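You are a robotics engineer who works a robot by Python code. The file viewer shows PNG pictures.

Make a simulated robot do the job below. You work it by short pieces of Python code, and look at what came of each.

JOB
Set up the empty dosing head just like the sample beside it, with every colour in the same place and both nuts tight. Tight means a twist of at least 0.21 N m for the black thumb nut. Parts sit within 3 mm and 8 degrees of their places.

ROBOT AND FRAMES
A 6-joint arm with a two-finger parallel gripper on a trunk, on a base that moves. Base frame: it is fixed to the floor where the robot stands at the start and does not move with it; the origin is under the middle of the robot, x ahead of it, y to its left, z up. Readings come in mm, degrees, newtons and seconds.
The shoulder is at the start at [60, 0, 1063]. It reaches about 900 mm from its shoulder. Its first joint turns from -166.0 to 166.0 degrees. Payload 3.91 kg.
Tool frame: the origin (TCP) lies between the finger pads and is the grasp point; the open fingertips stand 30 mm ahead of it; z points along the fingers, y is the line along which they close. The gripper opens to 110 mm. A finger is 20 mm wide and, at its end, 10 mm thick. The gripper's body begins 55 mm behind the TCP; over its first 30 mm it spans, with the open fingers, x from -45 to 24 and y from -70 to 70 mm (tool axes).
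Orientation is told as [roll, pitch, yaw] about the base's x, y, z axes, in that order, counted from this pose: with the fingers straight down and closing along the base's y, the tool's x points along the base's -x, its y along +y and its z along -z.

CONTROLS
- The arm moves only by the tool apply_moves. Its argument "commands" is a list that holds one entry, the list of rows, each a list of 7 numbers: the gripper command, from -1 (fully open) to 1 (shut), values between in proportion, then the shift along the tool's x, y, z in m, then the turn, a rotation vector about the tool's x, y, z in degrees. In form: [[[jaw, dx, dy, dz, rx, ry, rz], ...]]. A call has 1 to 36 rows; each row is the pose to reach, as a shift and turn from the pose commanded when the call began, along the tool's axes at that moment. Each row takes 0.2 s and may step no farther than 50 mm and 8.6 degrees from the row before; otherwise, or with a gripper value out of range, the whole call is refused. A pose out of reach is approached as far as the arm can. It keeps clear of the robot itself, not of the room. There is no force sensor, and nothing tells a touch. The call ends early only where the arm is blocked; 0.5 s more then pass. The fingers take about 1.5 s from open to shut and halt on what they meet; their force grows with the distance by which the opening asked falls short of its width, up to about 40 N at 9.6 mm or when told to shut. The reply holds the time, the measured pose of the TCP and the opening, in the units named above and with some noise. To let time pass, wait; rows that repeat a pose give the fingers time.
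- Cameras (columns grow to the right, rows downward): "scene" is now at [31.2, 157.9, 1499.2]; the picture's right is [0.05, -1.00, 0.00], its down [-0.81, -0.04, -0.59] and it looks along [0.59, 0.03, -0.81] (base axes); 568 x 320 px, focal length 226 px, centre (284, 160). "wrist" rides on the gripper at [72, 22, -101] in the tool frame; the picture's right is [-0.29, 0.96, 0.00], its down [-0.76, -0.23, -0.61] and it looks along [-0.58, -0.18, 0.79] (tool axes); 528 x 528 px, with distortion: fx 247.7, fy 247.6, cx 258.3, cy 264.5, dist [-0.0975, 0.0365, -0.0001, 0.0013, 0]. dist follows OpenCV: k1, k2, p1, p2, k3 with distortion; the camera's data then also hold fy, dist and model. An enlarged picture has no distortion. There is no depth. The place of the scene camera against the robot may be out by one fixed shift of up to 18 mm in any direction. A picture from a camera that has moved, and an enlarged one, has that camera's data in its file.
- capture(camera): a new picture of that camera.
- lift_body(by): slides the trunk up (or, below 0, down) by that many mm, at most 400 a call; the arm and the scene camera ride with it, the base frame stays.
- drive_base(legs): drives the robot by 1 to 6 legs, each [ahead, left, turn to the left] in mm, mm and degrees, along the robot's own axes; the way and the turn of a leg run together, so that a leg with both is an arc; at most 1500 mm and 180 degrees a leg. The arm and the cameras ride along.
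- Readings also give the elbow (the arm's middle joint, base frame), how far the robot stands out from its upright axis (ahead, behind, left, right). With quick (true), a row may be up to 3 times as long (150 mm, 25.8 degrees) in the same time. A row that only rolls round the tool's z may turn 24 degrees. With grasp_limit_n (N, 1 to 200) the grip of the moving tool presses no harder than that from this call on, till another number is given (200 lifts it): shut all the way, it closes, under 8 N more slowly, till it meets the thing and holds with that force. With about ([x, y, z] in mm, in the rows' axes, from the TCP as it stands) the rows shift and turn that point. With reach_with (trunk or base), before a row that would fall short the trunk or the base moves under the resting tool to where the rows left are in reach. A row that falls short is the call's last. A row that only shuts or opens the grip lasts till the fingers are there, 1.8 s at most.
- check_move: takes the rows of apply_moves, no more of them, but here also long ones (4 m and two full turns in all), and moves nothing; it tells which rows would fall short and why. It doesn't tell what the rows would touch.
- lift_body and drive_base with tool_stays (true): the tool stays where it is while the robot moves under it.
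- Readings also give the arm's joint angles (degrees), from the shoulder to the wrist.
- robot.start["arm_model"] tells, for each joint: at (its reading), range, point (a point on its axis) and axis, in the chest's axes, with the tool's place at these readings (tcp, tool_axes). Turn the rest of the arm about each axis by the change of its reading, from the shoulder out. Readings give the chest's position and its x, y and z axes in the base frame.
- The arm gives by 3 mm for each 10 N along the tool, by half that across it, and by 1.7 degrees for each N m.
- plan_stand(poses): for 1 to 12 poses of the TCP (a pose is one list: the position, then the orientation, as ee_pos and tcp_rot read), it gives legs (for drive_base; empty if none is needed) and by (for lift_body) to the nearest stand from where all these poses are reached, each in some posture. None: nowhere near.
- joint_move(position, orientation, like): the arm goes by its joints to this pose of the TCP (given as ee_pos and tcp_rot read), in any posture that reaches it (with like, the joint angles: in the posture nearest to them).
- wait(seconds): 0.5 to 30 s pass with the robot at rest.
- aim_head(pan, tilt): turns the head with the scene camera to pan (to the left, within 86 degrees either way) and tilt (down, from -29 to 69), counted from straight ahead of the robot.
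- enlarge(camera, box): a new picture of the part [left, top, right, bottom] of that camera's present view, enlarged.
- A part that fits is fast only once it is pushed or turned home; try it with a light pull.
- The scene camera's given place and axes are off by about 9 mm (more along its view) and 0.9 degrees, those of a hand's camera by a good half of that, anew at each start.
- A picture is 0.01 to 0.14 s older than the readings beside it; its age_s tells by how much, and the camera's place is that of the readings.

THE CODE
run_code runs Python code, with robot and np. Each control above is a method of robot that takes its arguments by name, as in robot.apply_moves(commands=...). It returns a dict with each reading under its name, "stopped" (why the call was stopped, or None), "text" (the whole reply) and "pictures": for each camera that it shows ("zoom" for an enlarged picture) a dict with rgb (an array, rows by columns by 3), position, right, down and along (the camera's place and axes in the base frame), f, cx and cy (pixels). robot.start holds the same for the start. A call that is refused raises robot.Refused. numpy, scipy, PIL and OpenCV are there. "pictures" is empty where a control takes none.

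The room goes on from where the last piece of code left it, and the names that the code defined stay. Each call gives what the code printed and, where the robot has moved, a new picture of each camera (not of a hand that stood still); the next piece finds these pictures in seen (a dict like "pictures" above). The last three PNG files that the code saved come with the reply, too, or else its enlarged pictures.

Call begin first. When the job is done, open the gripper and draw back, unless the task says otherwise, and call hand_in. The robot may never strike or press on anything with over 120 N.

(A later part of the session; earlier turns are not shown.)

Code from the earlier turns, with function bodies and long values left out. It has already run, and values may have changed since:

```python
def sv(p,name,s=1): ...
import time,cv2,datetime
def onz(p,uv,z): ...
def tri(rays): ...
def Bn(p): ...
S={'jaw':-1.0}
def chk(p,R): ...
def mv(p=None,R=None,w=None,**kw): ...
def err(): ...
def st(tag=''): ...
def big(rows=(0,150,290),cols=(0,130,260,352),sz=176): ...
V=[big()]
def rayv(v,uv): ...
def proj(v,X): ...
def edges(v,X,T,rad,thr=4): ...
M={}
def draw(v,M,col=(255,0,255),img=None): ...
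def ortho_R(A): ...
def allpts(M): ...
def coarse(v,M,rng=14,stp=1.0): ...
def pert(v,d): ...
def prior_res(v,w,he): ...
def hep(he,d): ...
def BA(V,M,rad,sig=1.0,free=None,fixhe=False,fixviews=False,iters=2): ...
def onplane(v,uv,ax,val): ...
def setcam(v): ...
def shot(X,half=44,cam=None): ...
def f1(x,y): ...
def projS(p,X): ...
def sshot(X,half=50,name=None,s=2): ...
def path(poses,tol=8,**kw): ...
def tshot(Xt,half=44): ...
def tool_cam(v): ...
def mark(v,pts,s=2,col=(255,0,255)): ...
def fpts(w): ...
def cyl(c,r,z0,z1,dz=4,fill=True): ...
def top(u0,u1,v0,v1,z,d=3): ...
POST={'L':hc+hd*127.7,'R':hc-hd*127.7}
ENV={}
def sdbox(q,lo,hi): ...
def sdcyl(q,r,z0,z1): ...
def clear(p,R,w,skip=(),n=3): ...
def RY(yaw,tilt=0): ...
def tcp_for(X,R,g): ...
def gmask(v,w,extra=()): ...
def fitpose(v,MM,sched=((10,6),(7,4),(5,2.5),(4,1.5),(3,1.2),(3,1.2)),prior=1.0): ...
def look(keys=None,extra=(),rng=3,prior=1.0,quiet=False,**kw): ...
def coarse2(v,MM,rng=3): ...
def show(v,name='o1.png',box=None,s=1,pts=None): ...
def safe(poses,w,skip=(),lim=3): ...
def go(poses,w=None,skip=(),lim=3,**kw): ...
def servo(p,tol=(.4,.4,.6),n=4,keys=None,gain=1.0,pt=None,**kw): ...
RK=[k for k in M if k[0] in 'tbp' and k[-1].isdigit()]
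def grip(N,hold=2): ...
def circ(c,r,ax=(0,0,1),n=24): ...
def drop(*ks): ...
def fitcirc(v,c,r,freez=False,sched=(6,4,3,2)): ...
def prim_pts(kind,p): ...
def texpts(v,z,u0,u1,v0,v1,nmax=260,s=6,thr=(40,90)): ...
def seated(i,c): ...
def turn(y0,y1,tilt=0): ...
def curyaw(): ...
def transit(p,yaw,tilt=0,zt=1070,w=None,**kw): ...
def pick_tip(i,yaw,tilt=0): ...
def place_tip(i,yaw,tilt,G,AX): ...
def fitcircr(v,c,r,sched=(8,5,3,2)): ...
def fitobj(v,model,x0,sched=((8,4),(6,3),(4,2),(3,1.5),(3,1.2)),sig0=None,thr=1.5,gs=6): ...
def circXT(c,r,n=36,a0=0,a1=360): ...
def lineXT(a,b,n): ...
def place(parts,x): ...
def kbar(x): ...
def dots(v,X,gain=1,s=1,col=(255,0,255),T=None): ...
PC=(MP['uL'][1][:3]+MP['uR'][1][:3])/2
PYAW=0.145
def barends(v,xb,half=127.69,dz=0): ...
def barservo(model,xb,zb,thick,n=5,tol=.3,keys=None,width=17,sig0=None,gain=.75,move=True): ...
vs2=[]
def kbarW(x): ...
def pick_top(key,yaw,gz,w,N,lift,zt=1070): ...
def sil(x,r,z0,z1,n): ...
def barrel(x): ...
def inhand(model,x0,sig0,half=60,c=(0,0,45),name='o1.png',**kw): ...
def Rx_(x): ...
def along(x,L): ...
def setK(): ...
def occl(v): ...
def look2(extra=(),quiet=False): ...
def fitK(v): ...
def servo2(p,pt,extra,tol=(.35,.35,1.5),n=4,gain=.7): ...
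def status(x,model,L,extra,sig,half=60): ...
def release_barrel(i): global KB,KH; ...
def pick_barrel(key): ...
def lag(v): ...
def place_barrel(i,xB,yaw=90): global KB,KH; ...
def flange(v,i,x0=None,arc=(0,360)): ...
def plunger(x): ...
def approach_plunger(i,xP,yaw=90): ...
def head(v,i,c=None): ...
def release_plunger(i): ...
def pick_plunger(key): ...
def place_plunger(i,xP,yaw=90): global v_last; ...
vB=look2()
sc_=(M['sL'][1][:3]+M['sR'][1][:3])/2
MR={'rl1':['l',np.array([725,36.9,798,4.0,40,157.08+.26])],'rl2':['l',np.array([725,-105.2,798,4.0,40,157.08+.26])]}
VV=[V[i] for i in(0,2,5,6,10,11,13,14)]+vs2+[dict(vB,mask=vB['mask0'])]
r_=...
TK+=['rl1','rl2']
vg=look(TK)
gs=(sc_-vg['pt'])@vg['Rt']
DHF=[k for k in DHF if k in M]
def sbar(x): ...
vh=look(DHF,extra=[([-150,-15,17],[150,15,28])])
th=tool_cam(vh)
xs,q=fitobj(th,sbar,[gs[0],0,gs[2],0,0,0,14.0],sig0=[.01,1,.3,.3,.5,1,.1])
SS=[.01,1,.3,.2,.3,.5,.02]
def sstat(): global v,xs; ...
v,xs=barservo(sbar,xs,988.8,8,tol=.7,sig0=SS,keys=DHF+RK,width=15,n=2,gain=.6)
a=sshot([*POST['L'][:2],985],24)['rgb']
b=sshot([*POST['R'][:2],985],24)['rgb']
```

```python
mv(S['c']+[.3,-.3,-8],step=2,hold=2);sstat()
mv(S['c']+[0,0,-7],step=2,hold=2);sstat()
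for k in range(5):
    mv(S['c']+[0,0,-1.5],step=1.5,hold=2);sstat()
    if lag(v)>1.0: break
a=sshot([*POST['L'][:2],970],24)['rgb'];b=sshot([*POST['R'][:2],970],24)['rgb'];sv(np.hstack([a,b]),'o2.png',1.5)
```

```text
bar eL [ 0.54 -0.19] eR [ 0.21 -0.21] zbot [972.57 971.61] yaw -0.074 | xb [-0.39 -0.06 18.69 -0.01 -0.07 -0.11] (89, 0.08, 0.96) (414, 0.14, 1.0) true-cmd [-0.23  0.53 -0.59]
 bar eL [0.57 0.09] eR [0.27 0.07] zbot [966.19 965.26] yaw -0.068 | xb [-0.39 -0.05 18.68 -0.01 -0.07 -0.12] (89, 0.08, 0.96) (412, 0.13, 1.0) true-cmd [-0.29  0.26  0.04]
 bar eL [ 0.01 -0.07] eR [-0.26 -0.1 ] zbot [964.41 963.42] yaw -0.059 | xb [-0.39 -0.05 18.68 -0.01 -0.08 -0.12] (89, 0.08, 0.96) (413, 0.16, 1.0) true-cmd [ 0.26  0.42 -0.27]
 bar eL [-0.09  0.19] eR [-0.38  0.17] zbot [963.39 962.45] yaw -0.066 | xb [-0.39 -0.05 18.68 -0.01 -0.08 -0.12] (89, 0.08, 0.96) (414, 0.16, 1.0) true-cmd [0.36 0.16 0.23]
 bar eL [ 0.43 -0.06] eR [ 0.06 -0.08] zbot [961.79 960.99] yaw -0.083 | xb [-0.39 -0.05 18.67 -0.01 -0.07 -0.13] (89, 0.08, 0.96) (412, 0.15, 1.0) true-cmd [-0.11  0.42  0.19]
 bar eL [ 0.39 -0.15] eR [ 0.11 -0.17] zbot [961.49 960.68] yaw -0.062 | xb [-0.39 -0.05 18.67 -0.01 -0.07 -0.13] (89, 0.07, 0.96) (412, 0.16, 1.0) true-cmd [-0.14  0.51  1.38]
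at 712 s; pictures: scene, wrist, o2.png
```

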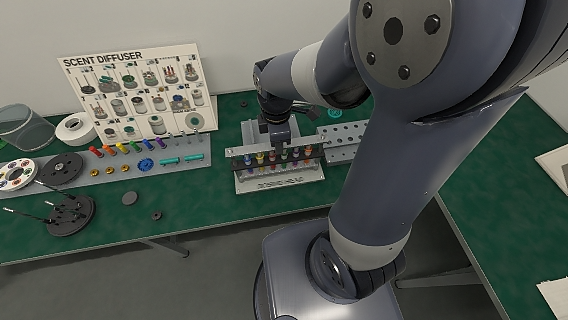

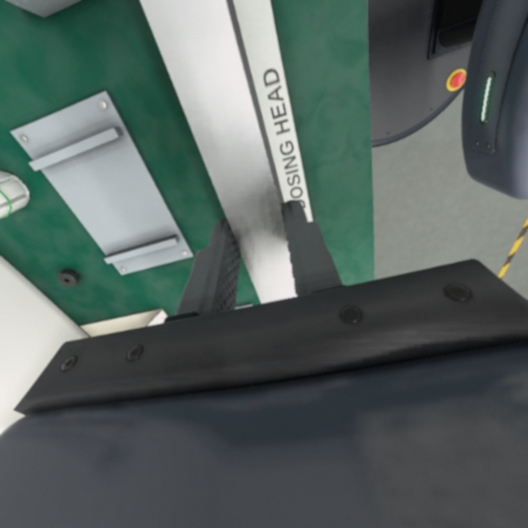

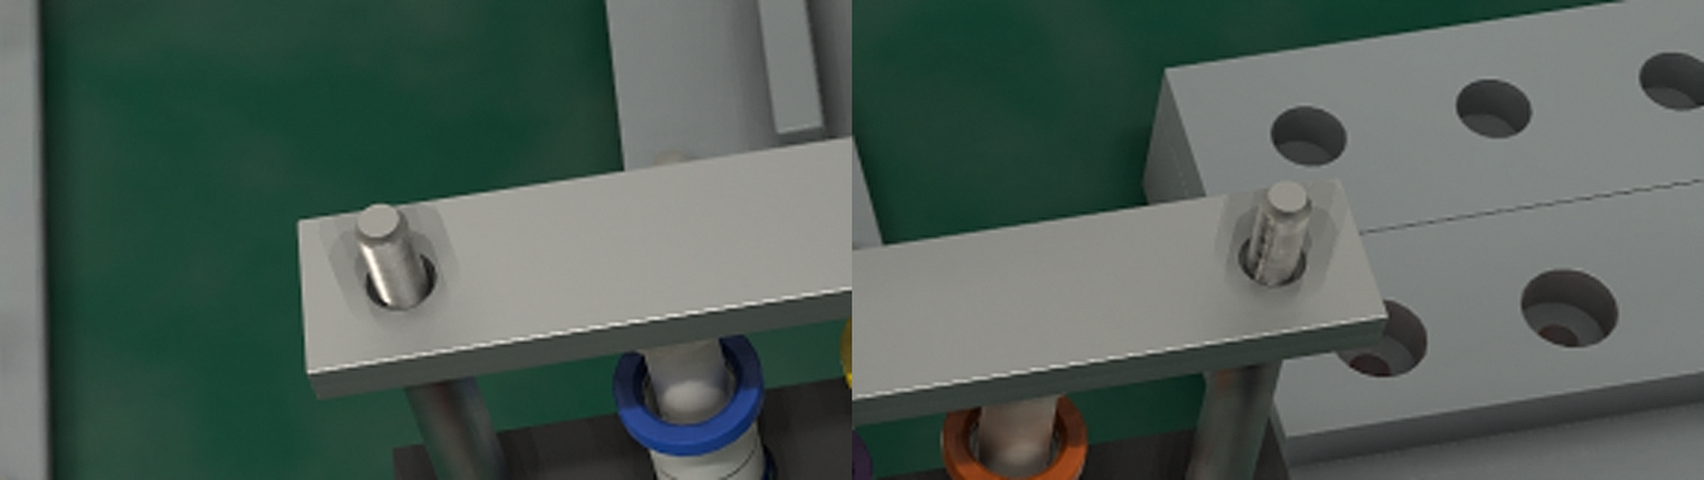

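```python
mv(S['c']+[0,0,1.0],hold=1);mv(w=44,hold=3);mv(S['c']+[0,0,45],step=10)
ENV['top']=top(530,558.3,-179,108,969.6)
transit([585,-40,1075],0,0,zt=1075,w=110)
v=look2()
def sbarW(x): return place([lineXT([-14,-138,0],[-14,138,0],70),lineXT([14,-138,0],[14,138,0],70),lineXT([-12,-142.7,0],[12,-142.7,0],10),lineXT([-12,142.7,0],[12,142.7,0],10)],x)
XT,q=fitobj(dict(v,mask=v['mask0']),sbarW,[544.1,-35.5,969.5,0,0,.14],sig0=[1,1,2,.5,.1,.3]);print(XT,q)
sv(dots(v,sbarW(XT)[0]),'o2.png',.8)
sc=robot.capture(camera='scene')['pictures']['scene']
nb=Bn(onz(sc,(156.5,215.5),795));na=Bn(onz(sc,(244,104),795));print(nb,na)
print(chk([nb[0],nb[1],812],RY(90)))
```

```text
look2: true-cmd [-0.51 -0.66 -0.51] [-0.05  0.13 -0.07] read-cmd [-0.7   0.35 -0.8 ] fit (678, 0.11, 0.99)
[543.978 -34.923 969.498  -0.268   0.01    0.109] (159, 0.22, 0.96)
[457.783 364.582 795.   ] [878.664  59.555 795.   ]
every row is in reach
at 719 s; pictures: scene, wrist, o2.png
```

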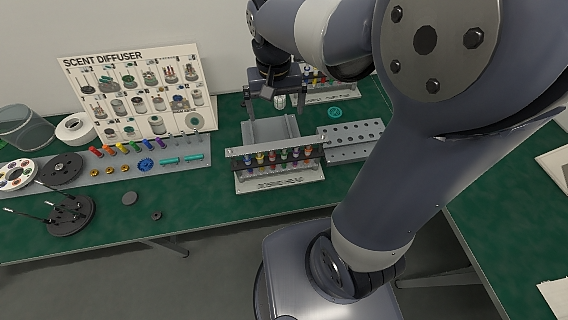

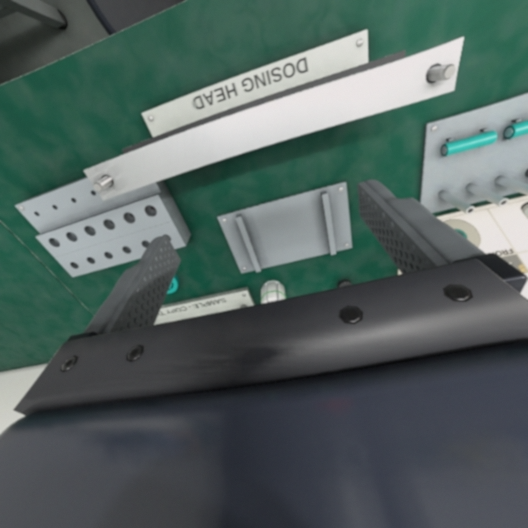

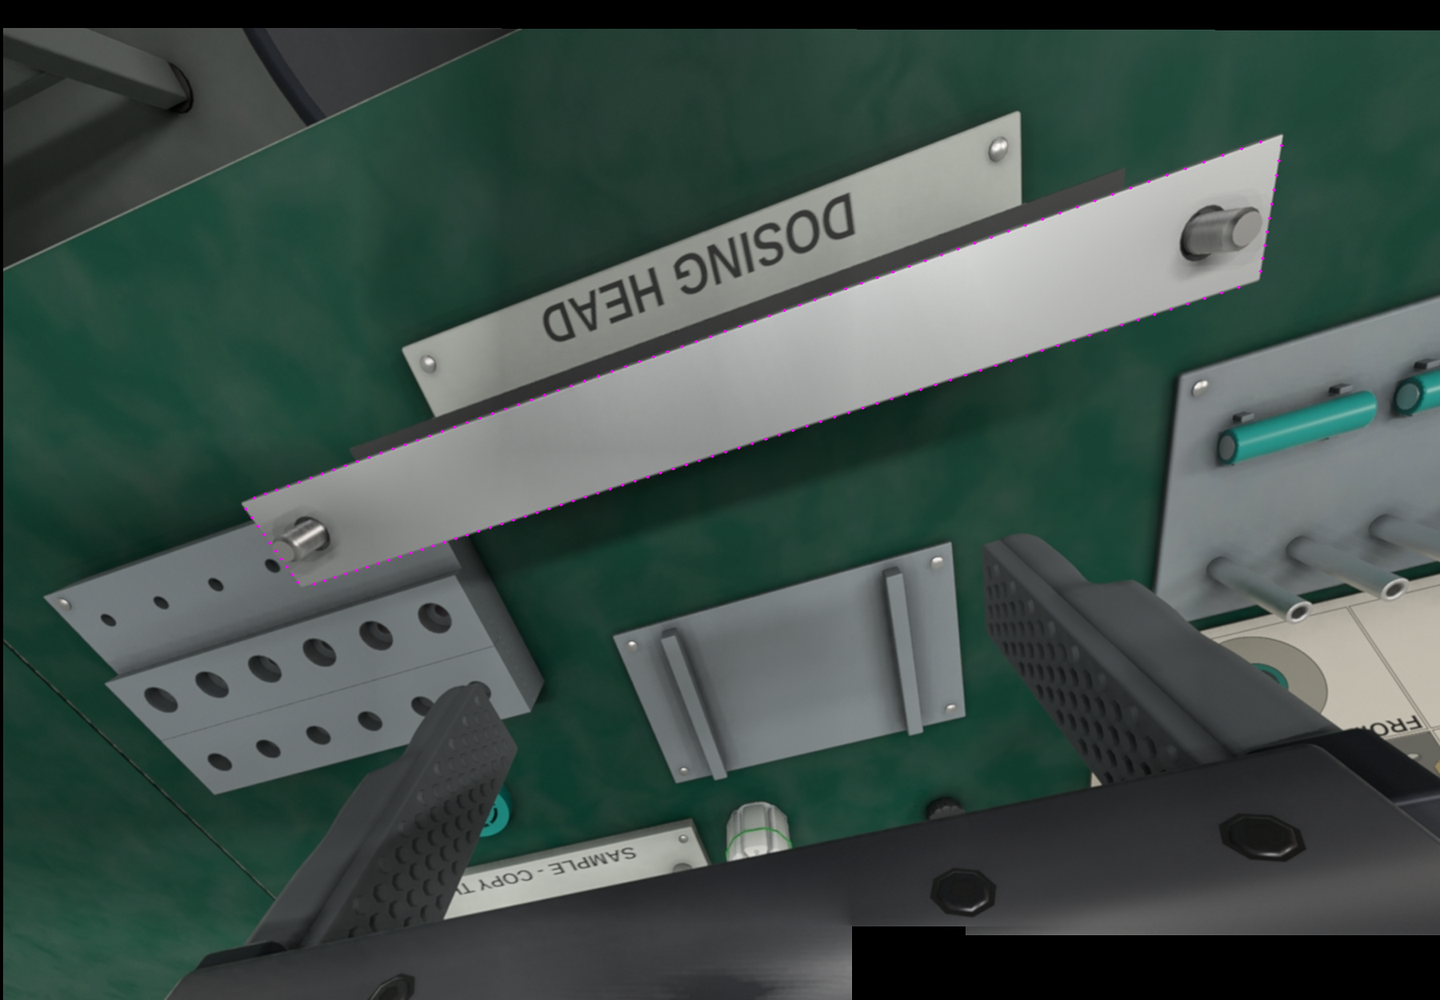

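```python
transit([nb[0],nb[1],900],90,0,zt=1075,w=60)
n1=setcam(big());h1=shot(nb,44)
mv([nb[0],nb[1],900],RY(0),hold=2);n2=setcam(big());h2=shot(nb,44);st()
sv(np.hstack([dots(h1,circ(nb,15),1.8,1.6),dots(h2,circ(nb,15),1.8,1.6)]),'o1.png');sv(n1['img'],'o2.png',.6)
```

```text
cmd [457.78 364.58 900.  ] [0. 0. 0.] err [-0.35  0.77 -1.  ] [-0.1  0.1 -0.1] w 59.6 q [-65.2, 53.0, 0.0, 68.5, 0.1, 58.7, 65.6] t 727.2
at 727 s; pictures: scene, wrist, o1.png, o2.png
```

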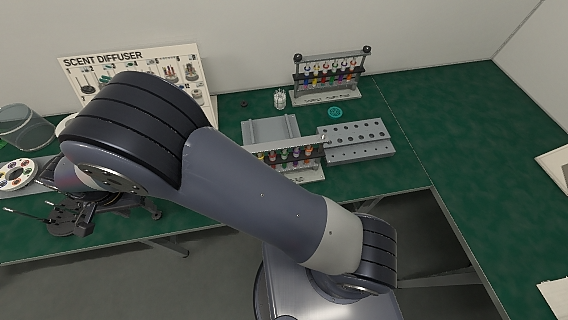

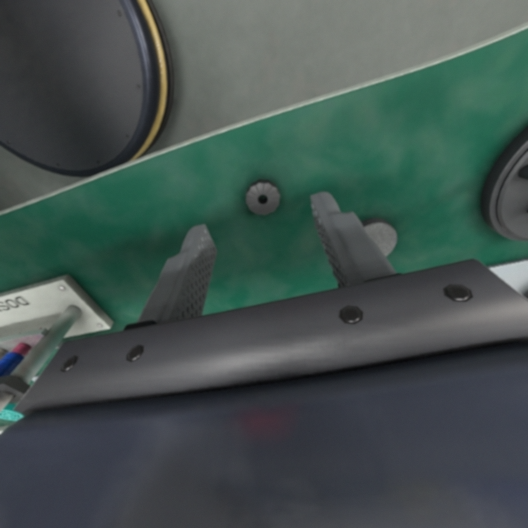

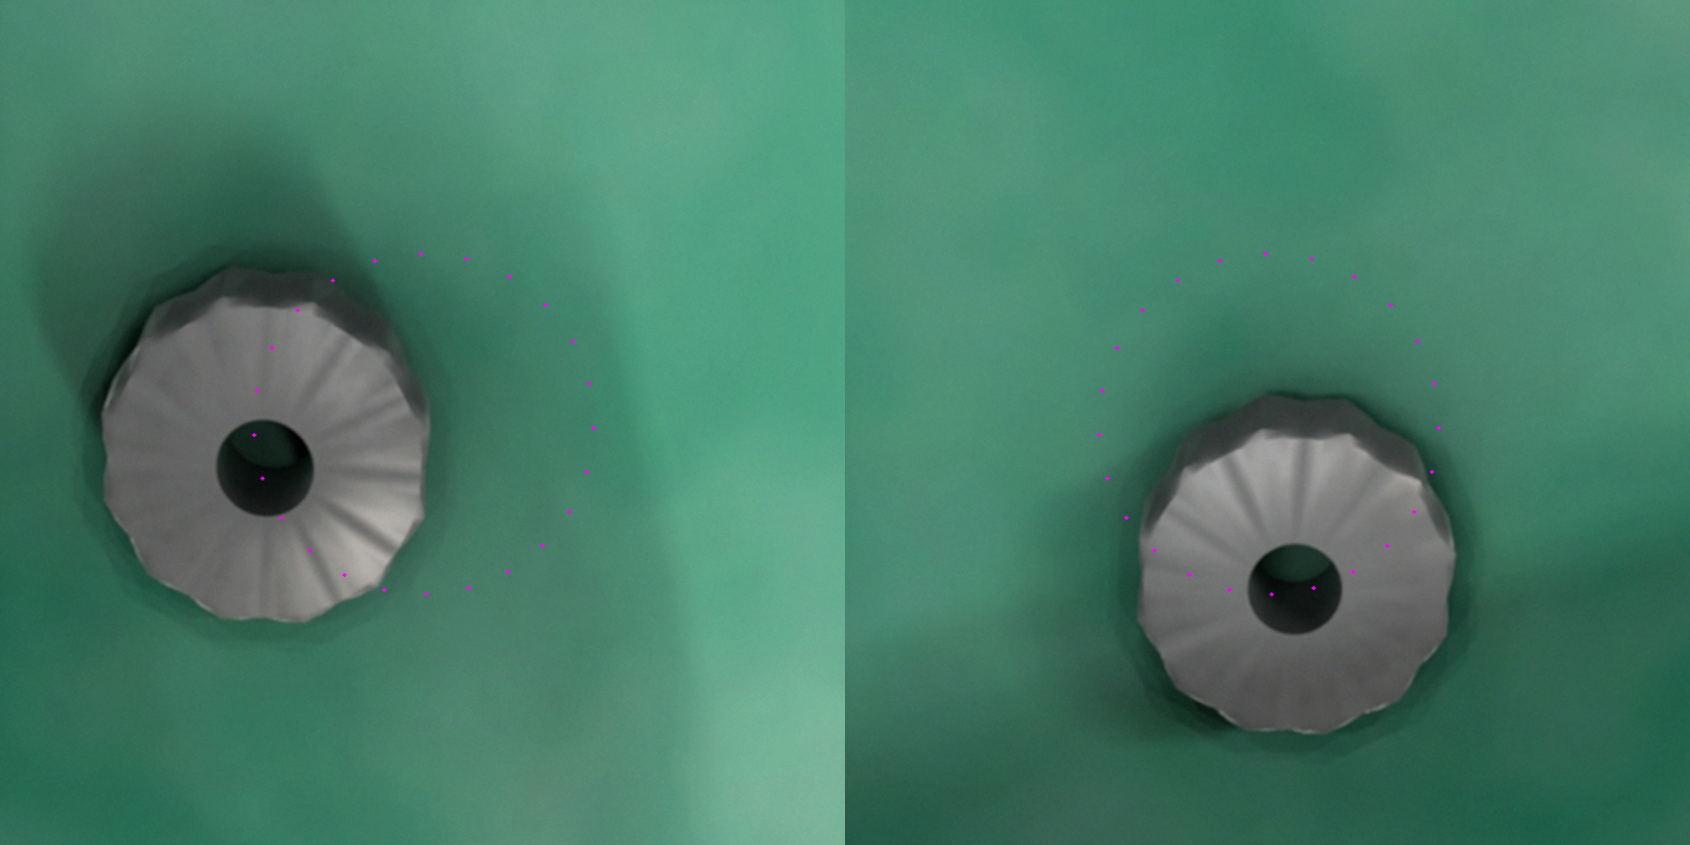

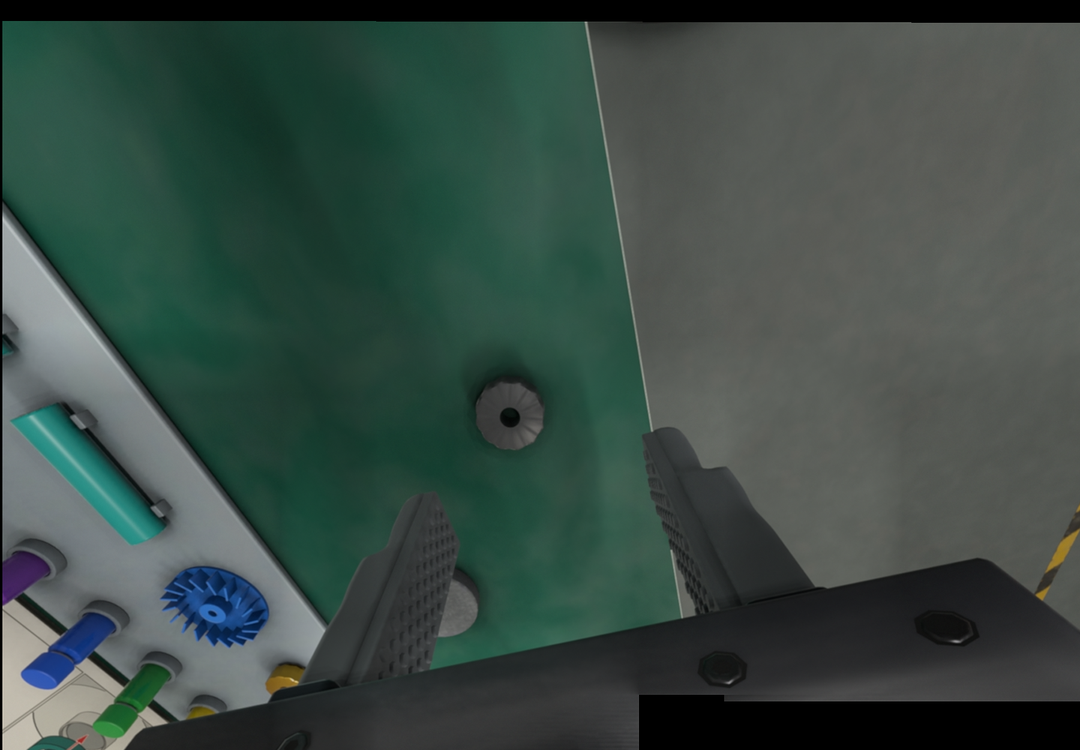

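```python
X,e=tri([rayv(h1,(265/1.6,468/1.6)),rayv(h2,(449/1.6,589/1.6))]);print(X,e)
for h in(h1,h2):
    x,q=fitobj(h,lambda x:circXT([x[0],x[1],X[2]],x[2],36),[X[0],X[1],4.3],sig0=[2,2,1]);print(x,q)
# bench height here, from the sample and tray plates
print(onplane(V[14],(424/.7+2,378/.7-3),0,678.6))
NB=X.copy()
mv([NB[0],NB[1],845],RY(90),w=46,hold=2,step=20)
def nutfit(c0,sigz=.3,r=4.28):
    h=shot(c0,44);h['mask']=gmask(h,S['w'])
    x,q=fitobj(h,lambda x:circXT(x[:3],r,48),c0,sig0=[3,3,sigz],sched=((30,15),(18,8),(10,5),(6,3),(4,2),(3,1.5)),thr=1);return x,q,h
x,q,h=nutfit(NB);print(x,q);sv(dots(h,circ(x,4.28),1.8,1.6),'o1.png');st()
```

```text
[471.789 363.121 797.008] [0.14197968700448982, 0.1419796870047049]
[471.988 363.191   4.26 ] (36, 0.08, 1.0)
[471.671 363.065   4.263] (36, 0.05, 1.0)
[ 678.6   -140.237  791.609]
[471.809 360.989 796.839] (44, 0.39, 1.0)
 cmd [471.79 363.12 845.  ] [ 0.  0. 90.] err [-1.1  -0.05  0.1 ] [-0.  -0.3 -0.2] w 45.3 q [-63.9, 58.9, 0.0, 68.1, -0.2, 52.9, -25.7] t 730.1
at 730 s; pictures: scene, wrist, o1.png
```

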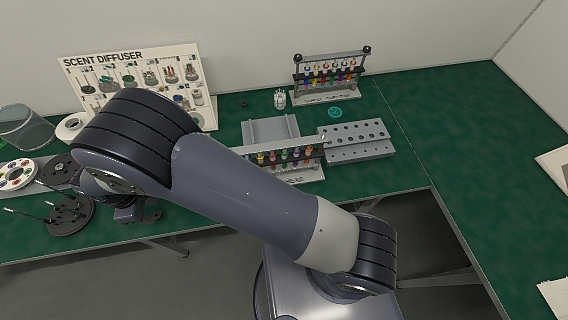

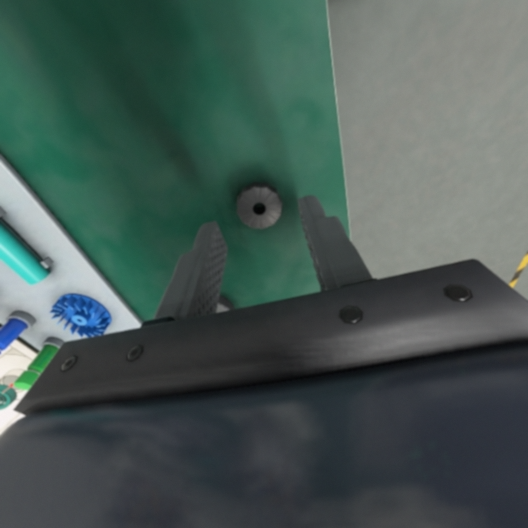

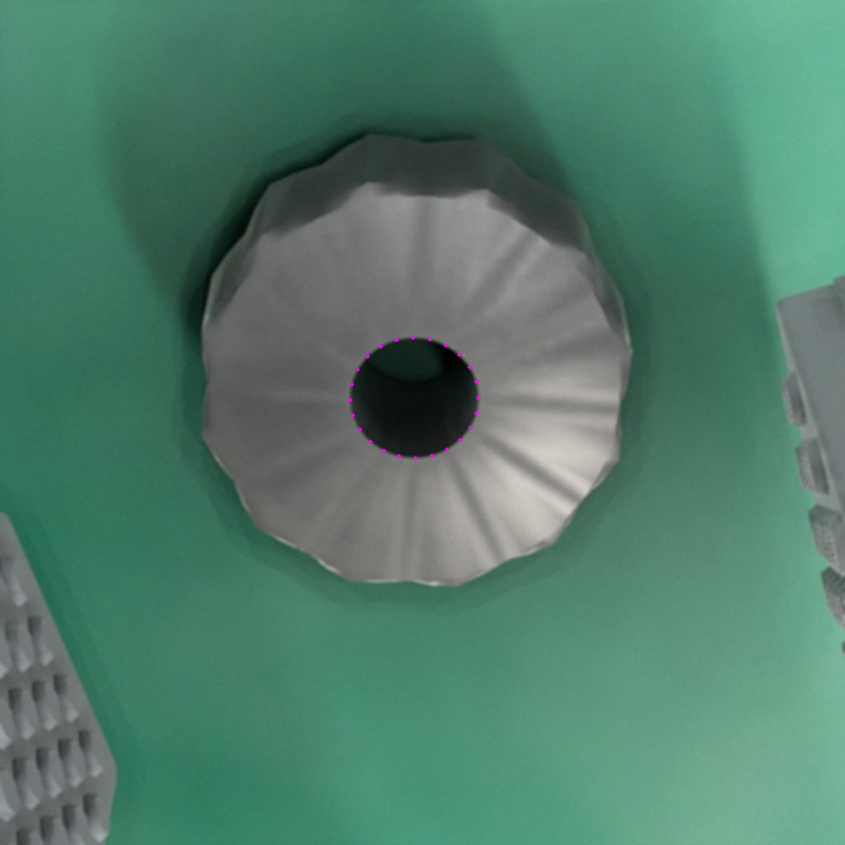

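```python
def yawto(y,z=None,astep=20):
    y0=S.get('yaw',curyaw());y0=curyaw()+360*round((y0-curyaw())/360)
    n=int(max(1,np.ceil(abs(y-y0)/80)));z0=S['c'][2]
    ps=[([*S['c'][:2],z0 if z is None else z0+(z-z0)*k/n],RY(y0+(y-y0)*k/n)) for k in range(1,n+1)]
    path(ps,astep=astep if z is None else 8,hold=2);S['yaw']=y
mv(S['c']+[0,-1,-10],hold=2);S['yaw']=90
def twoview(c0,ya,yb):
    out=[]
    for y in(ya,yb):
        yawto(y);x,q,h=nutfit(c0,sigz=.01);out.append((x,q,h));print(y,x,q,err())
    X,e=tri([rayv(h,proj(h,x)) for x,q,h in out]);return X,e,out
X,e,out=twoview(np.r_[NB[0],NB[1]-1,796],90,-90);print(X,e)
for x,q,h in out: print(fitobj(h,lambda x:circXT([x[0],x[1],X[2]],x[2],36),[X[0],X[1],4.3],sig0=[2,2,1]))
sv(np.hstack([dots(h,circ(X,4.28),1.8,1.5) for x,q,h in out]),'o1.png')
```

```text
90 [471.924 361.284 796.   ] (45, 0.32, 1.0) (array([-0.74, -0.36,  0.8 ]), array([-0. , -0.3, -0.3]))
-90 [472.603 363.995 796.   ] (36, 0.07, 1.0) (array([ 0.17, -0.49, -1.2 ]), array([-0.1,  0.3, -0.1]))
[472.274 362.651 793.097] [0.03552185337093052, 0.03552185337086673]
(array([472.311, 362.642,   4.335]), (33, 0.06, 1.0))
(array([472.237, 362.654,   4.363]), (27, 0.05, 1.0))
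at 734 s; pictures: scene, wrist, o1.png
```

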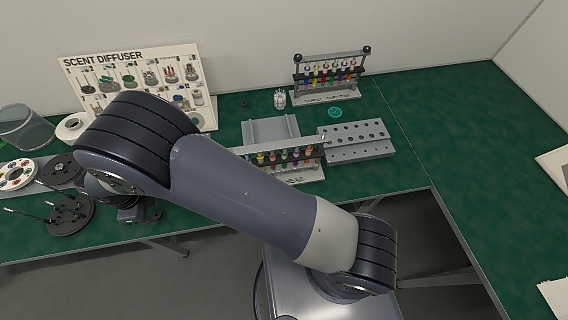

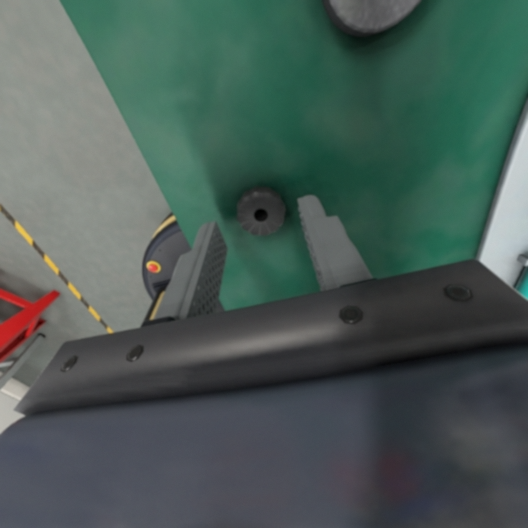

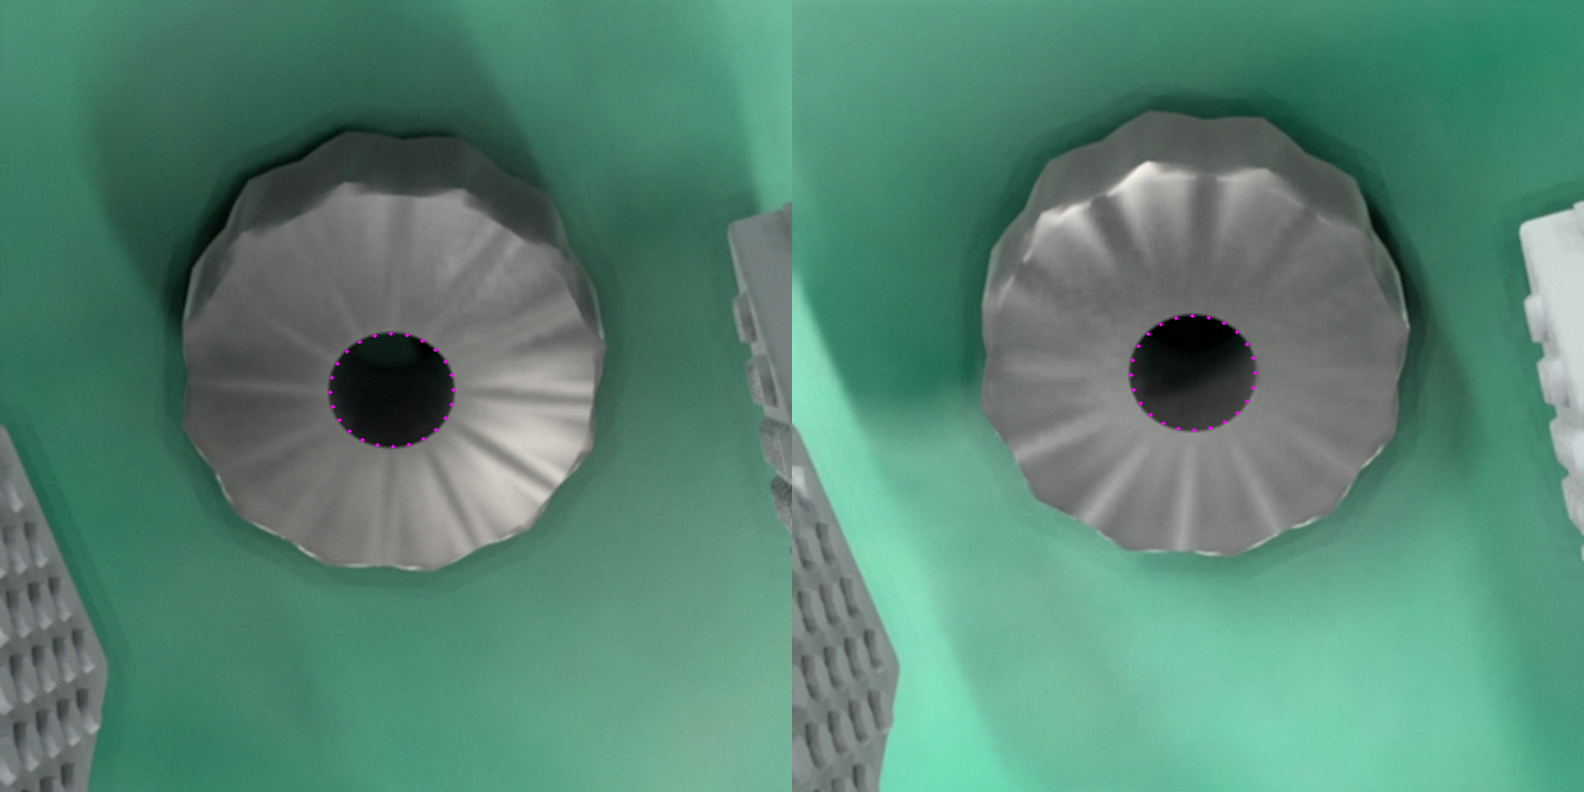

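```python
def nut_tool(g0,sigz=.3,name=None,r=4.35):
    h=tool_cam(tshot(g0,44));h['mask']=gmask(h,S['w']-1)
    x,q=fitobj(h,lambda x:circXT(x[:3],r,48),g0,sig0=[3,3,sigz],sched=((30,15),(18,8),(10,5),(6,3),(4,2),(3,1.5)),thr=1)
    if name: sv(dots(h,circ(x,r),1.8,1.6),name)
    return x,q,h
def centre_on_nut(ztop,n=5,tol=.3):
    for i in range(n+1):
        x,q,h=nut_tool(np.array([0,0,S['c'][2]-ztop]),.01);print(' nut in tool',x.round(2),q)
        if np.abs(x[:2]).max()<tol or i==n: break
        if np.abs(x[:2]).max()>4 or q[0]<15: raise RuntimeError('nut lost')
        mv(S['c']+.65*(S['Rc']@[x[0],x[1],0]),hold=2)
    return x
NBt=X.copy()
yawto(75);mv([NBt[0],NBt[1],828],hold=2);centre_on_nut(NBt[2],2,.6)
mv([*S['c'][:2],813.3],step=5,hold=2);x=centre_on_nut(NBt[2])
grip(30);x,q,h=nut_tool(np.array([0,0,S['c'][2]-NBt[2]]),.01);print(x,q)
mv(S['c']+[0,0,50],step=10,hold=2);st()
xn,q,h=nut_tool(x,.01,'o1.png');print(xn,q)
```

```text
nut in tool [ 0.17 -0.18 34.9 ] (48, 0.05, 1.0)
 nut in tool [ 0.81  0.06 20.2 ] (48, 0.04, 1.0)
 nut in tool [-0.32 -0.71 20.2 ] (48, 0.14, 1.0)
 nut in tool [ 0.16 -0.77 20.2 ] (48, 0.19, 1.0)
 nut in tool [ 0.33  0.48 20.2 ] (48, 0.07, 1.0)
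 nut in tool [-0.42  0.22 20.2 ] (48, 0.05, 1.0)
 nut in tool [-0.15 -0.75 20.2 ] (48, 0.34, 1.0)
grip cmd [472.64 362.18 813.3 ] [ 0.  0. 75.] err [-0.34  0.07  0.5 ] [-0.12 -0.07  0.  ] w 28.6 q [-63.7, 62.4, 0.0, 67.5, 0.0, 50.1, -11.0] t 743.5
[-0.4   -0.064 20.203] (48, 0.08, 1.0)
 cmd [472.64 362.18 863.3 ] [ 0.  0. 75.] err [-1.19  0.07 -1.2 ] [-0.12 -0.07  0.  ] w 28.6 q [-63.7, 57.0, 0.0, 68.1, 0.0, 55.0, -11.0] t 745.2
[-0.37  -0.07  20.203] (48, 0.15, 1.0)
at 745 s; pictures: scene, wrist, o1.png
```

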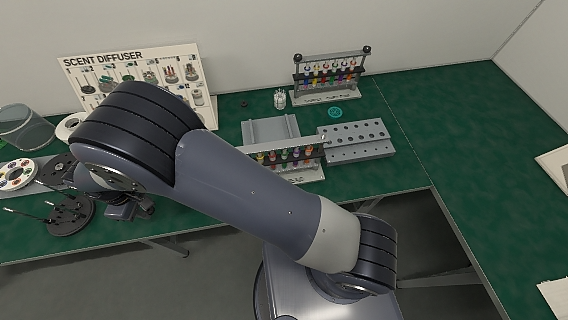

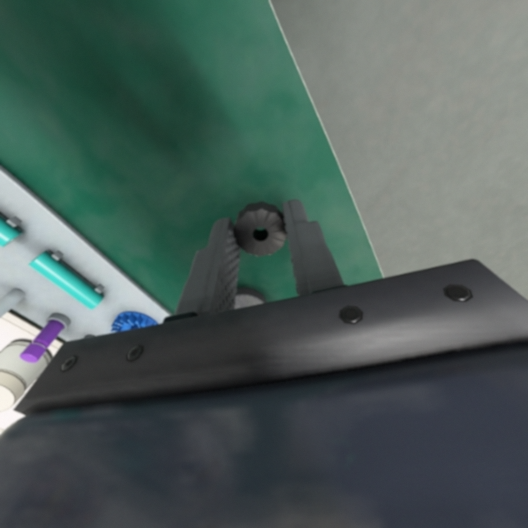

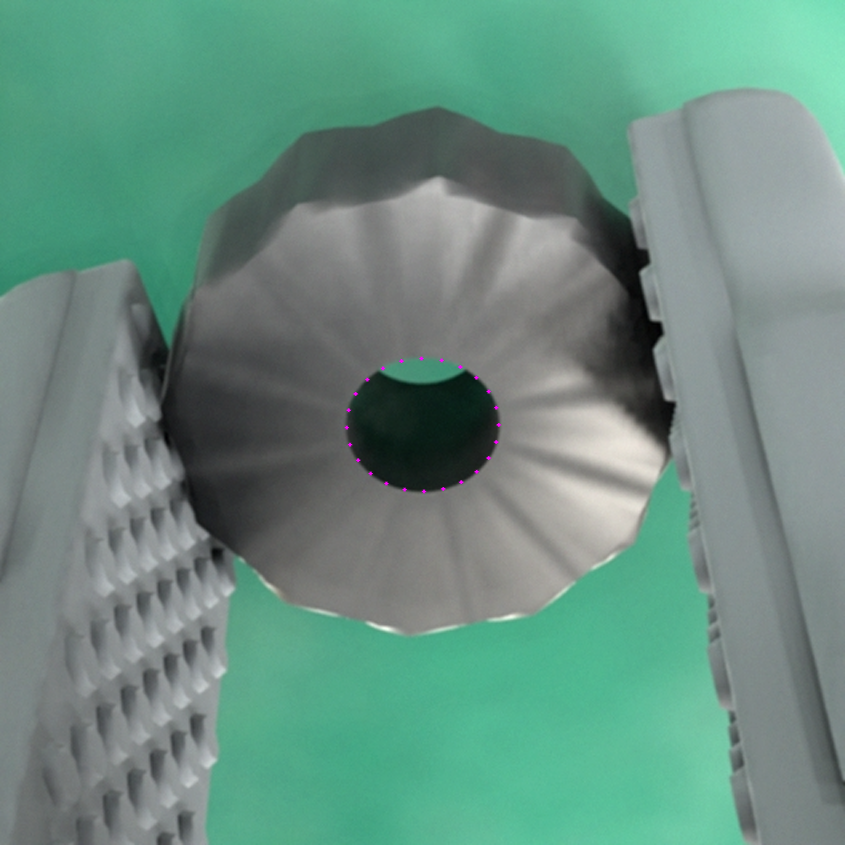

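```python
_occl=occl
def occl(v):
    m=_occl(v);P=np.array([[u,vv,z] for u in(529.5,558.7) for vv in np.linspace(-179,108,30) for z in(961,970)]);P=P[(P-v['C'])@v['Rc'][:,2]>15]
    if len(P)>2: cv2.fillConvexPoly(m,cv2.convexHull(np.clip(proj(v,P),-2e4,2e4).astype(np.int32)),0)
    return cv2.erode(m,np.ones((5,5),np.uint8))
HN=[([-16,-16,19],[16,16,36])]
UL=M['uL'][1][:3].copy();UR=M['uR'][1][:3].copy()
print(transit([UL[0],UL[1],1060],90,0,zt=1075));S['yaw']=90
vv1=look2(HN)
def studfit(v,c): return fitobj(dict(v,mask=v['mask0']),lambda x:circXT(x[:3],3.02,36),c,sig0=[1,1,.05],sched=((5,2.5),(3,1.5),(3,1.2)))
print(studfit(vv1,UL),UL)
print(fitobj(dict(vv1,mask=vv1['mask0']),sbarW,[544.1,-35.5,969.5,0,0,.14],sig0=[1,1,1,.05,.1,.3]))
sv(draw(vv1,vv1['MM'],img=dots(vv1,sbarW(np.array([544,-35.4,969.5,0,0,.12]))[0],col=(0,255,255))),'o1.png',.9)
yawto(190);vv2=look2(HN);st()
print(studfit(vv2,UL),UL)
print(fitobj(dict(vv2,mask=vv2['mask0']),sbarW,[544.1,-35.5,969.5,0,0,.14],sig0=[1,1,1,.05,.1,.3]))
sv(draw(vv2,vv2['MM'],img=dots(vv2,sbarW(np.array([544,-35.4,969.5,0,0,.12]))[0],col=(0,255,255))),'o2.png',.9)
```

```text
(44.2, 'postL', 'tip')
look2: true-cmd [ 0.13 -0.24 -1.21] [ 0.05  0.14 -0.24] read-cmd [ 0.14 -0.37 -0.2 ] fit (290, 0.15, 1.0)
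(array([543.84 ,  92.039, 986.432]), (4, 0.34, 1.0)) [543.801  92.164 986.432]
(array([543.961, -35.501, 972.013,   0.006,  -0.008,   0.256]), (56, 0.42, 0.91))
look2: true-cmd [-0.66 -0.77  0.32] [-0.14  0.08 -0.14] read-cmd [-0.93 -0.07 -1.1 ] fit (40, 0.44, 0.75)
 cmd [ 543.8    92.16 1060.  ] [   0.    0. -170.] err [-0.93 -0.07 -1.1 ] [-0.2  -0.03 -0.1 ] w 28.6 q [-35.4, 17.7, 0.0, 94.3, -0.2, 68.0, -154.1] t 750.6
(array([543.14 ,  91.961, 986.432]), (9, 0.06, 1.0)) [543.801  92.164 986.432]
(array([543.326, -35.69 , 969.066,  -0.002,  -0.008,   0.256]), (101, 0.11, 0.97))
at 751 s; pictures: scene, wrist, o1.png, o2.png
```

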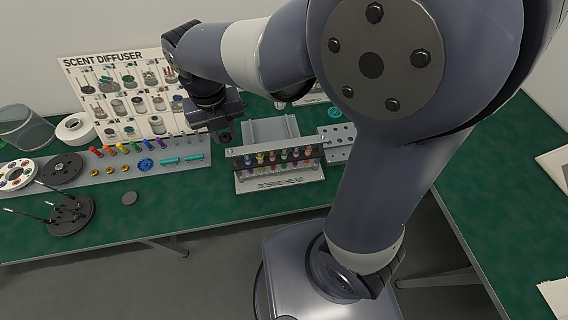

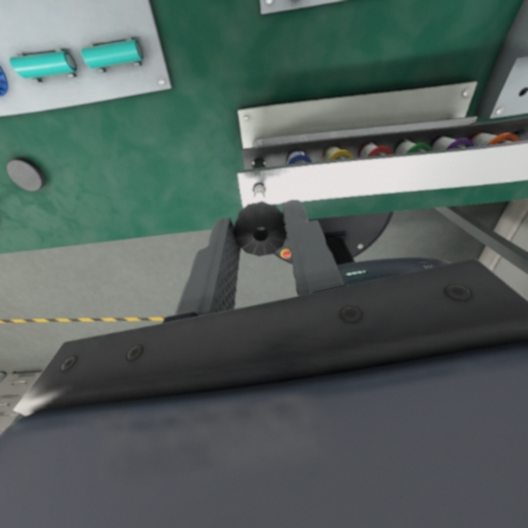

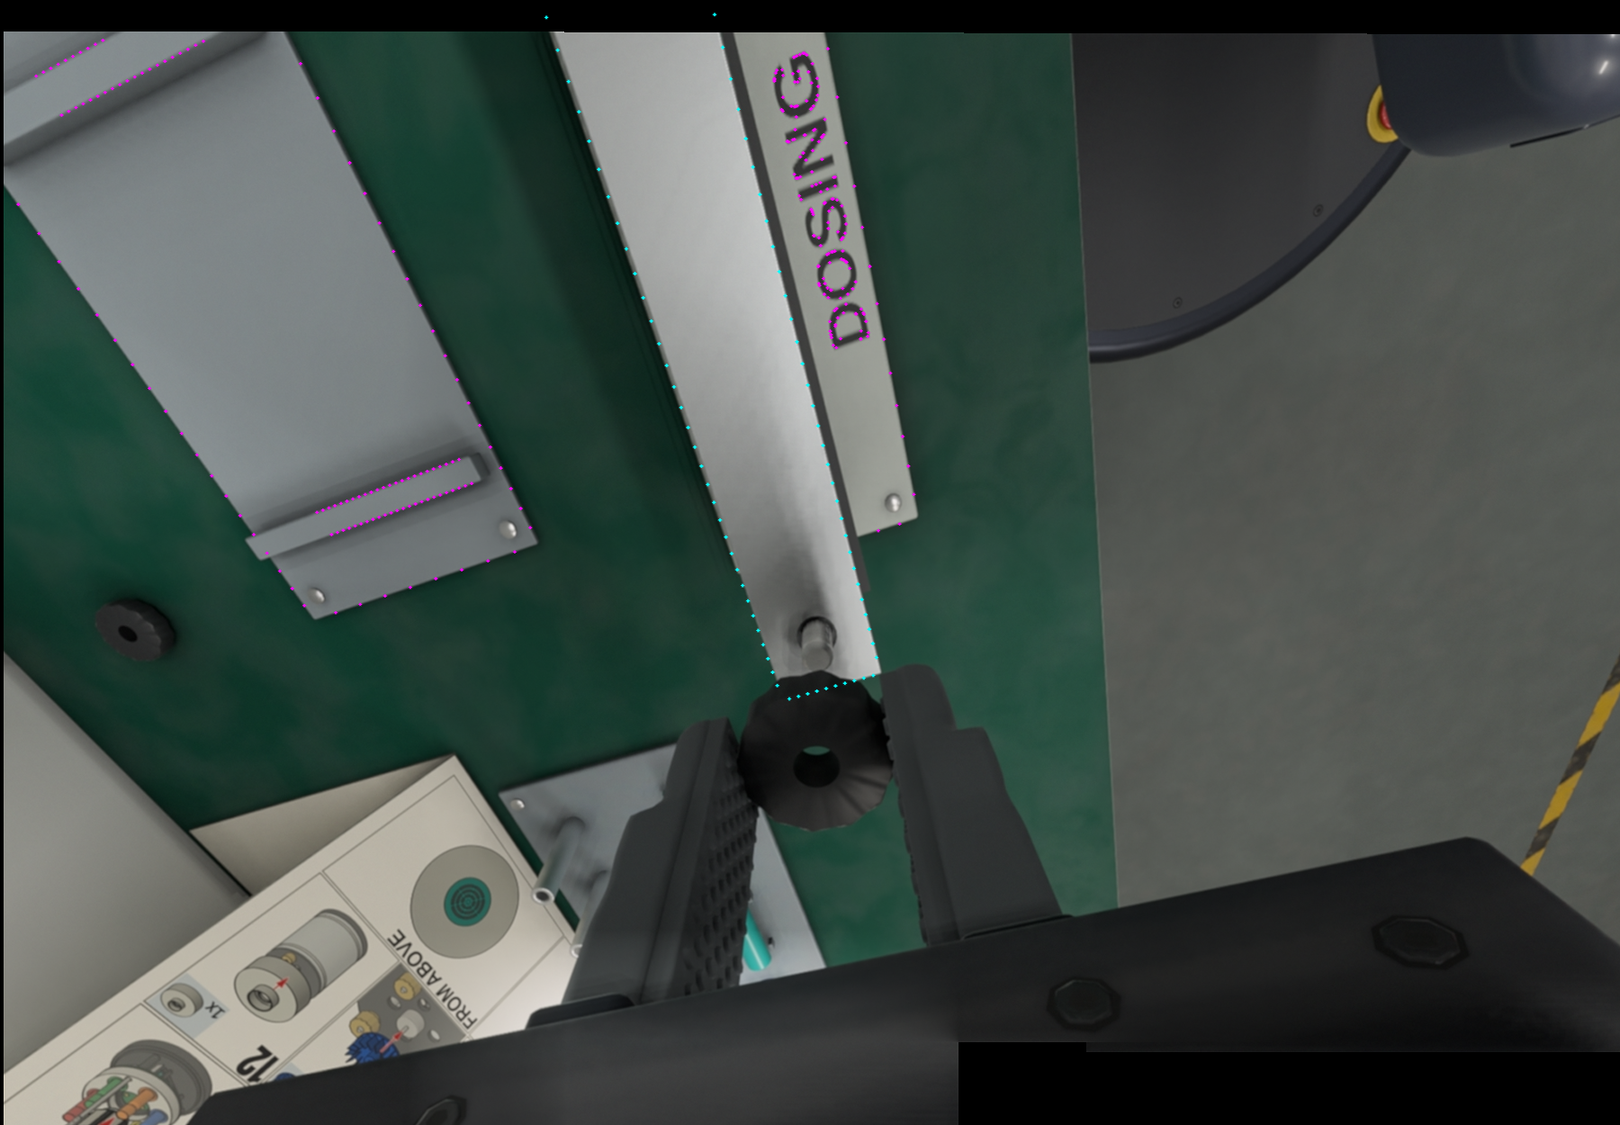

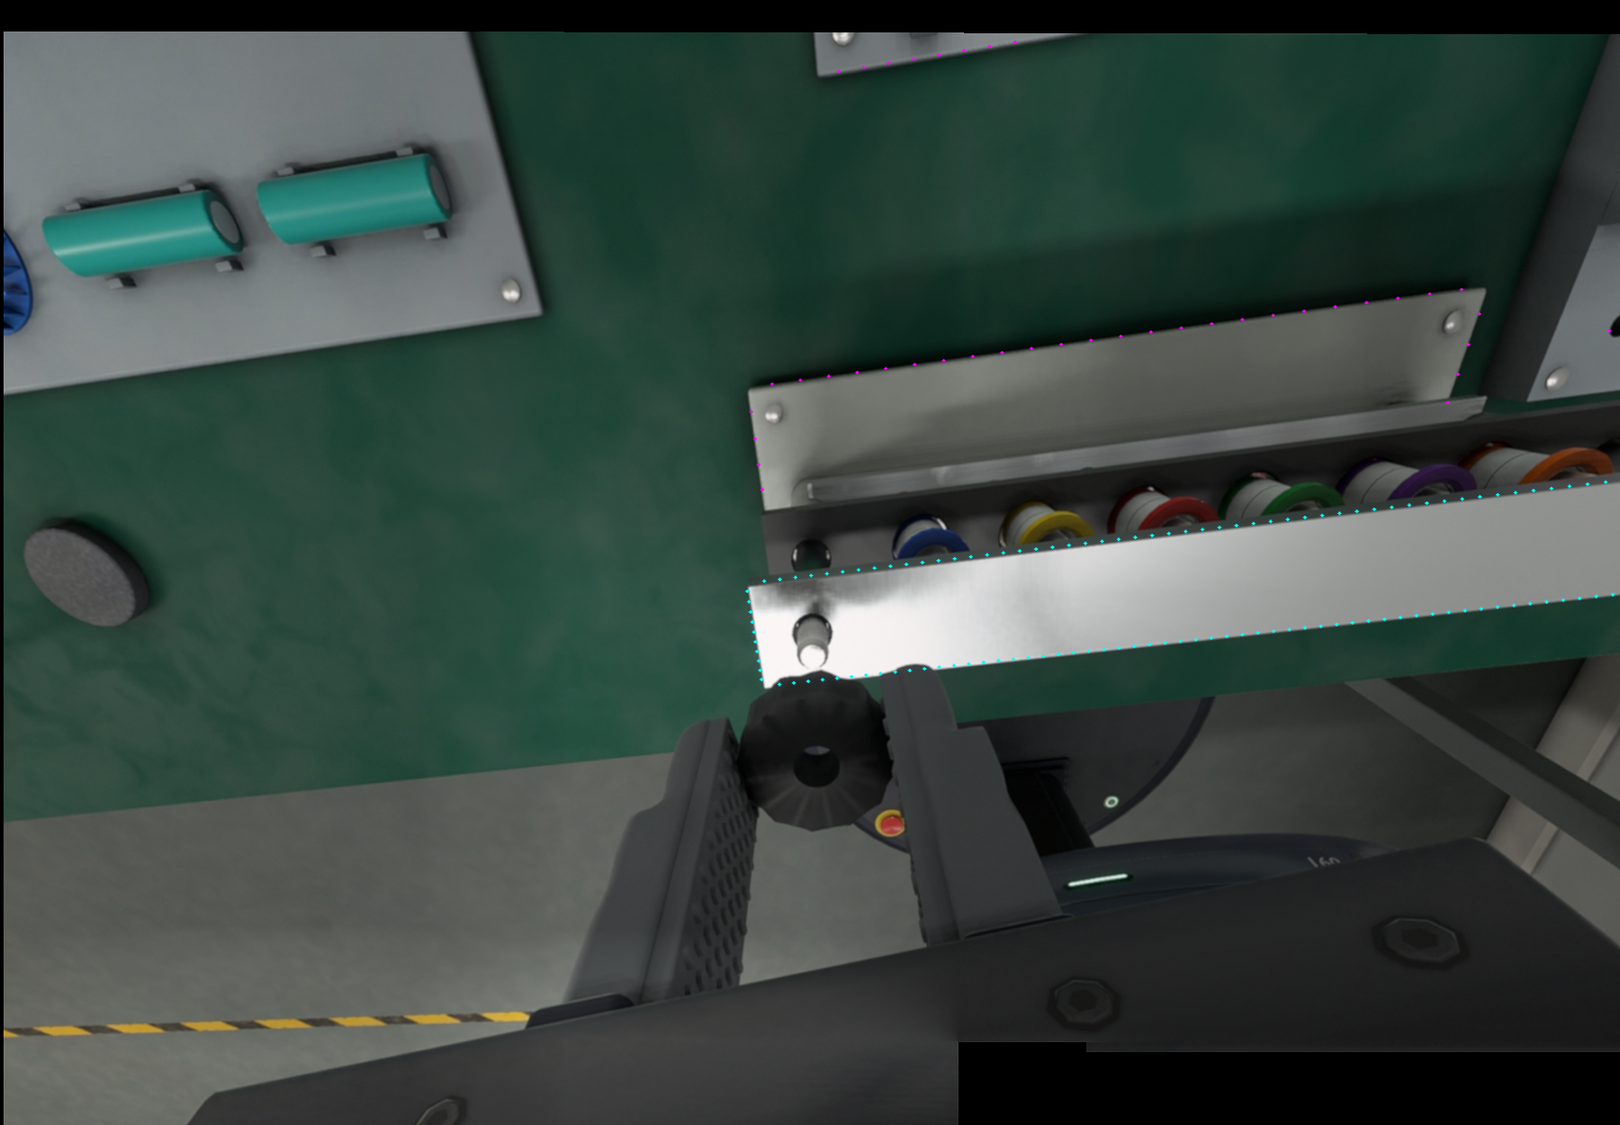

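```python
yawto(90)
Pn=xn+[0,0,14]
mv([UL[0],UL[1]-.3,1026],step=10,hold=2)
v=servo2(UL+[0,0,4],Pn,HN,tol=(.3,.3,1.5),n=5,gain=.65)
def nstat(x0,extra=HN):
    v=look2(extra,True);x,q,h=nut_tool(x0,.01)
    P=v['pt']+v['Rt']@x
    print(' nut top',(P-[*U_[:2],0]).round(2),'true-cmd',(v['pt']-S['c']).round(2),'read',err()[0],'in tool',x.round(2),q,v['fit'],'w',S['w']);return v,x,P
U_=UL
for k in range(7):
    mv(S['c']+[0,0,-3 if k==0 else -1.5],step=1.5,hold=2);v,x,P=nstat(xn)
    if lag(v)>1.0: break
h=tool_cam(tshot(xn,44));sv(dots(h,circ(xn,4.35),2,1.5),'o1.png');z=sshot(UL,24,'o2.png')
```

```text
servo2 e [ 0.17  0.19 -1.55] true-cmd [-0.23 -0.21  0.18] (253, 0.16, 1.0) bar [0.29 0.   0.   0.1 ] (28, 0.08, 0.96)
 servo2 e [ 0.03  0.36 -0.09] true-cmd [-0.07 -0.5  -0.27] (253, 0.15, 1.0) bar [0.31 0.   0.   0.1 ] (28, 0.07, 1.0)
 servo2 e [ 0.    0.28 -0.1 ] true-cmd [-0.05 -0.65 -0.26] (253, 0.13, 1.0) bar [ 0.3  -0.25  0.    0.1 ] (29, 0.09, 0.9)
 nut top [  -0.37    0.52 1001.85] true-cmd [-0.42  0.07  0.05] read [-0.6   0.18 -0.1 ] in tool [-0.4  -0.07 20.2 ] (48, 0.42, 0.94) (245, 0.14, 0.98) w 28.6
 nut top [  -0.17    0.42 1000.21] true-cmd [-0.23 -0.04 -0.09] read [-0.82  1.01  0.5 ] in tool [-0.41 -0.07 20.2 ] (47, 0.37, 0.85) (243, 0.14, 0.99) w 28.6
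 nut top [  0.     0.32 998.58] true-cmd [-0.05 -0.13 -0.22] read [0.14 0.43 0.4 ] in tool [-0.4  -0.07 20.2 ] (48, 0.39, 0.9) (241, 0.15, 0.99) w 28.6
 nut top [  0.01  -0.32 996.88] true-cmd [-0.05 -0.76 -0.41] read [-0.47 -0.62 -1.6 ] in tool [-0.42 -0.08 20.2 ] (48, 0.22, 0.98) (242, 0.13, 0.99) w 28.6
 nut top [  0.32   0.2  995.31] true-cmd [ 0.24 -0.28 -0.49] read [ 1.31  1.81 -0.8 ] in tool [-0.43 -0.08 20.2 ] (48, 0.25, 0.94) (236, 0.14, 1.0) w 28.6
 nut top [ -0.22  -0.24 993.96] true-cmd [-0.28 -0.69 -0.33] read [-0.43 -0.21 -1.3 ] in tool [-0.43 -0.08 20.2 ] (47, 0.28, 0.85) (239, 0.15, 0.99) w 28.6
 nut top [ -0.17  -0.37 992.26] true-cmd [-0.24 -0.81 -0.53] read [-1.1  -1.13 -0.6 ] in tool [-0.41 -0.1  20.2 ] (48, 0.35, 0.83) (238, 0.15, 1.0) w 28.6
at 760 s; pictures: scene, wrist, o1.png, o2.png
```

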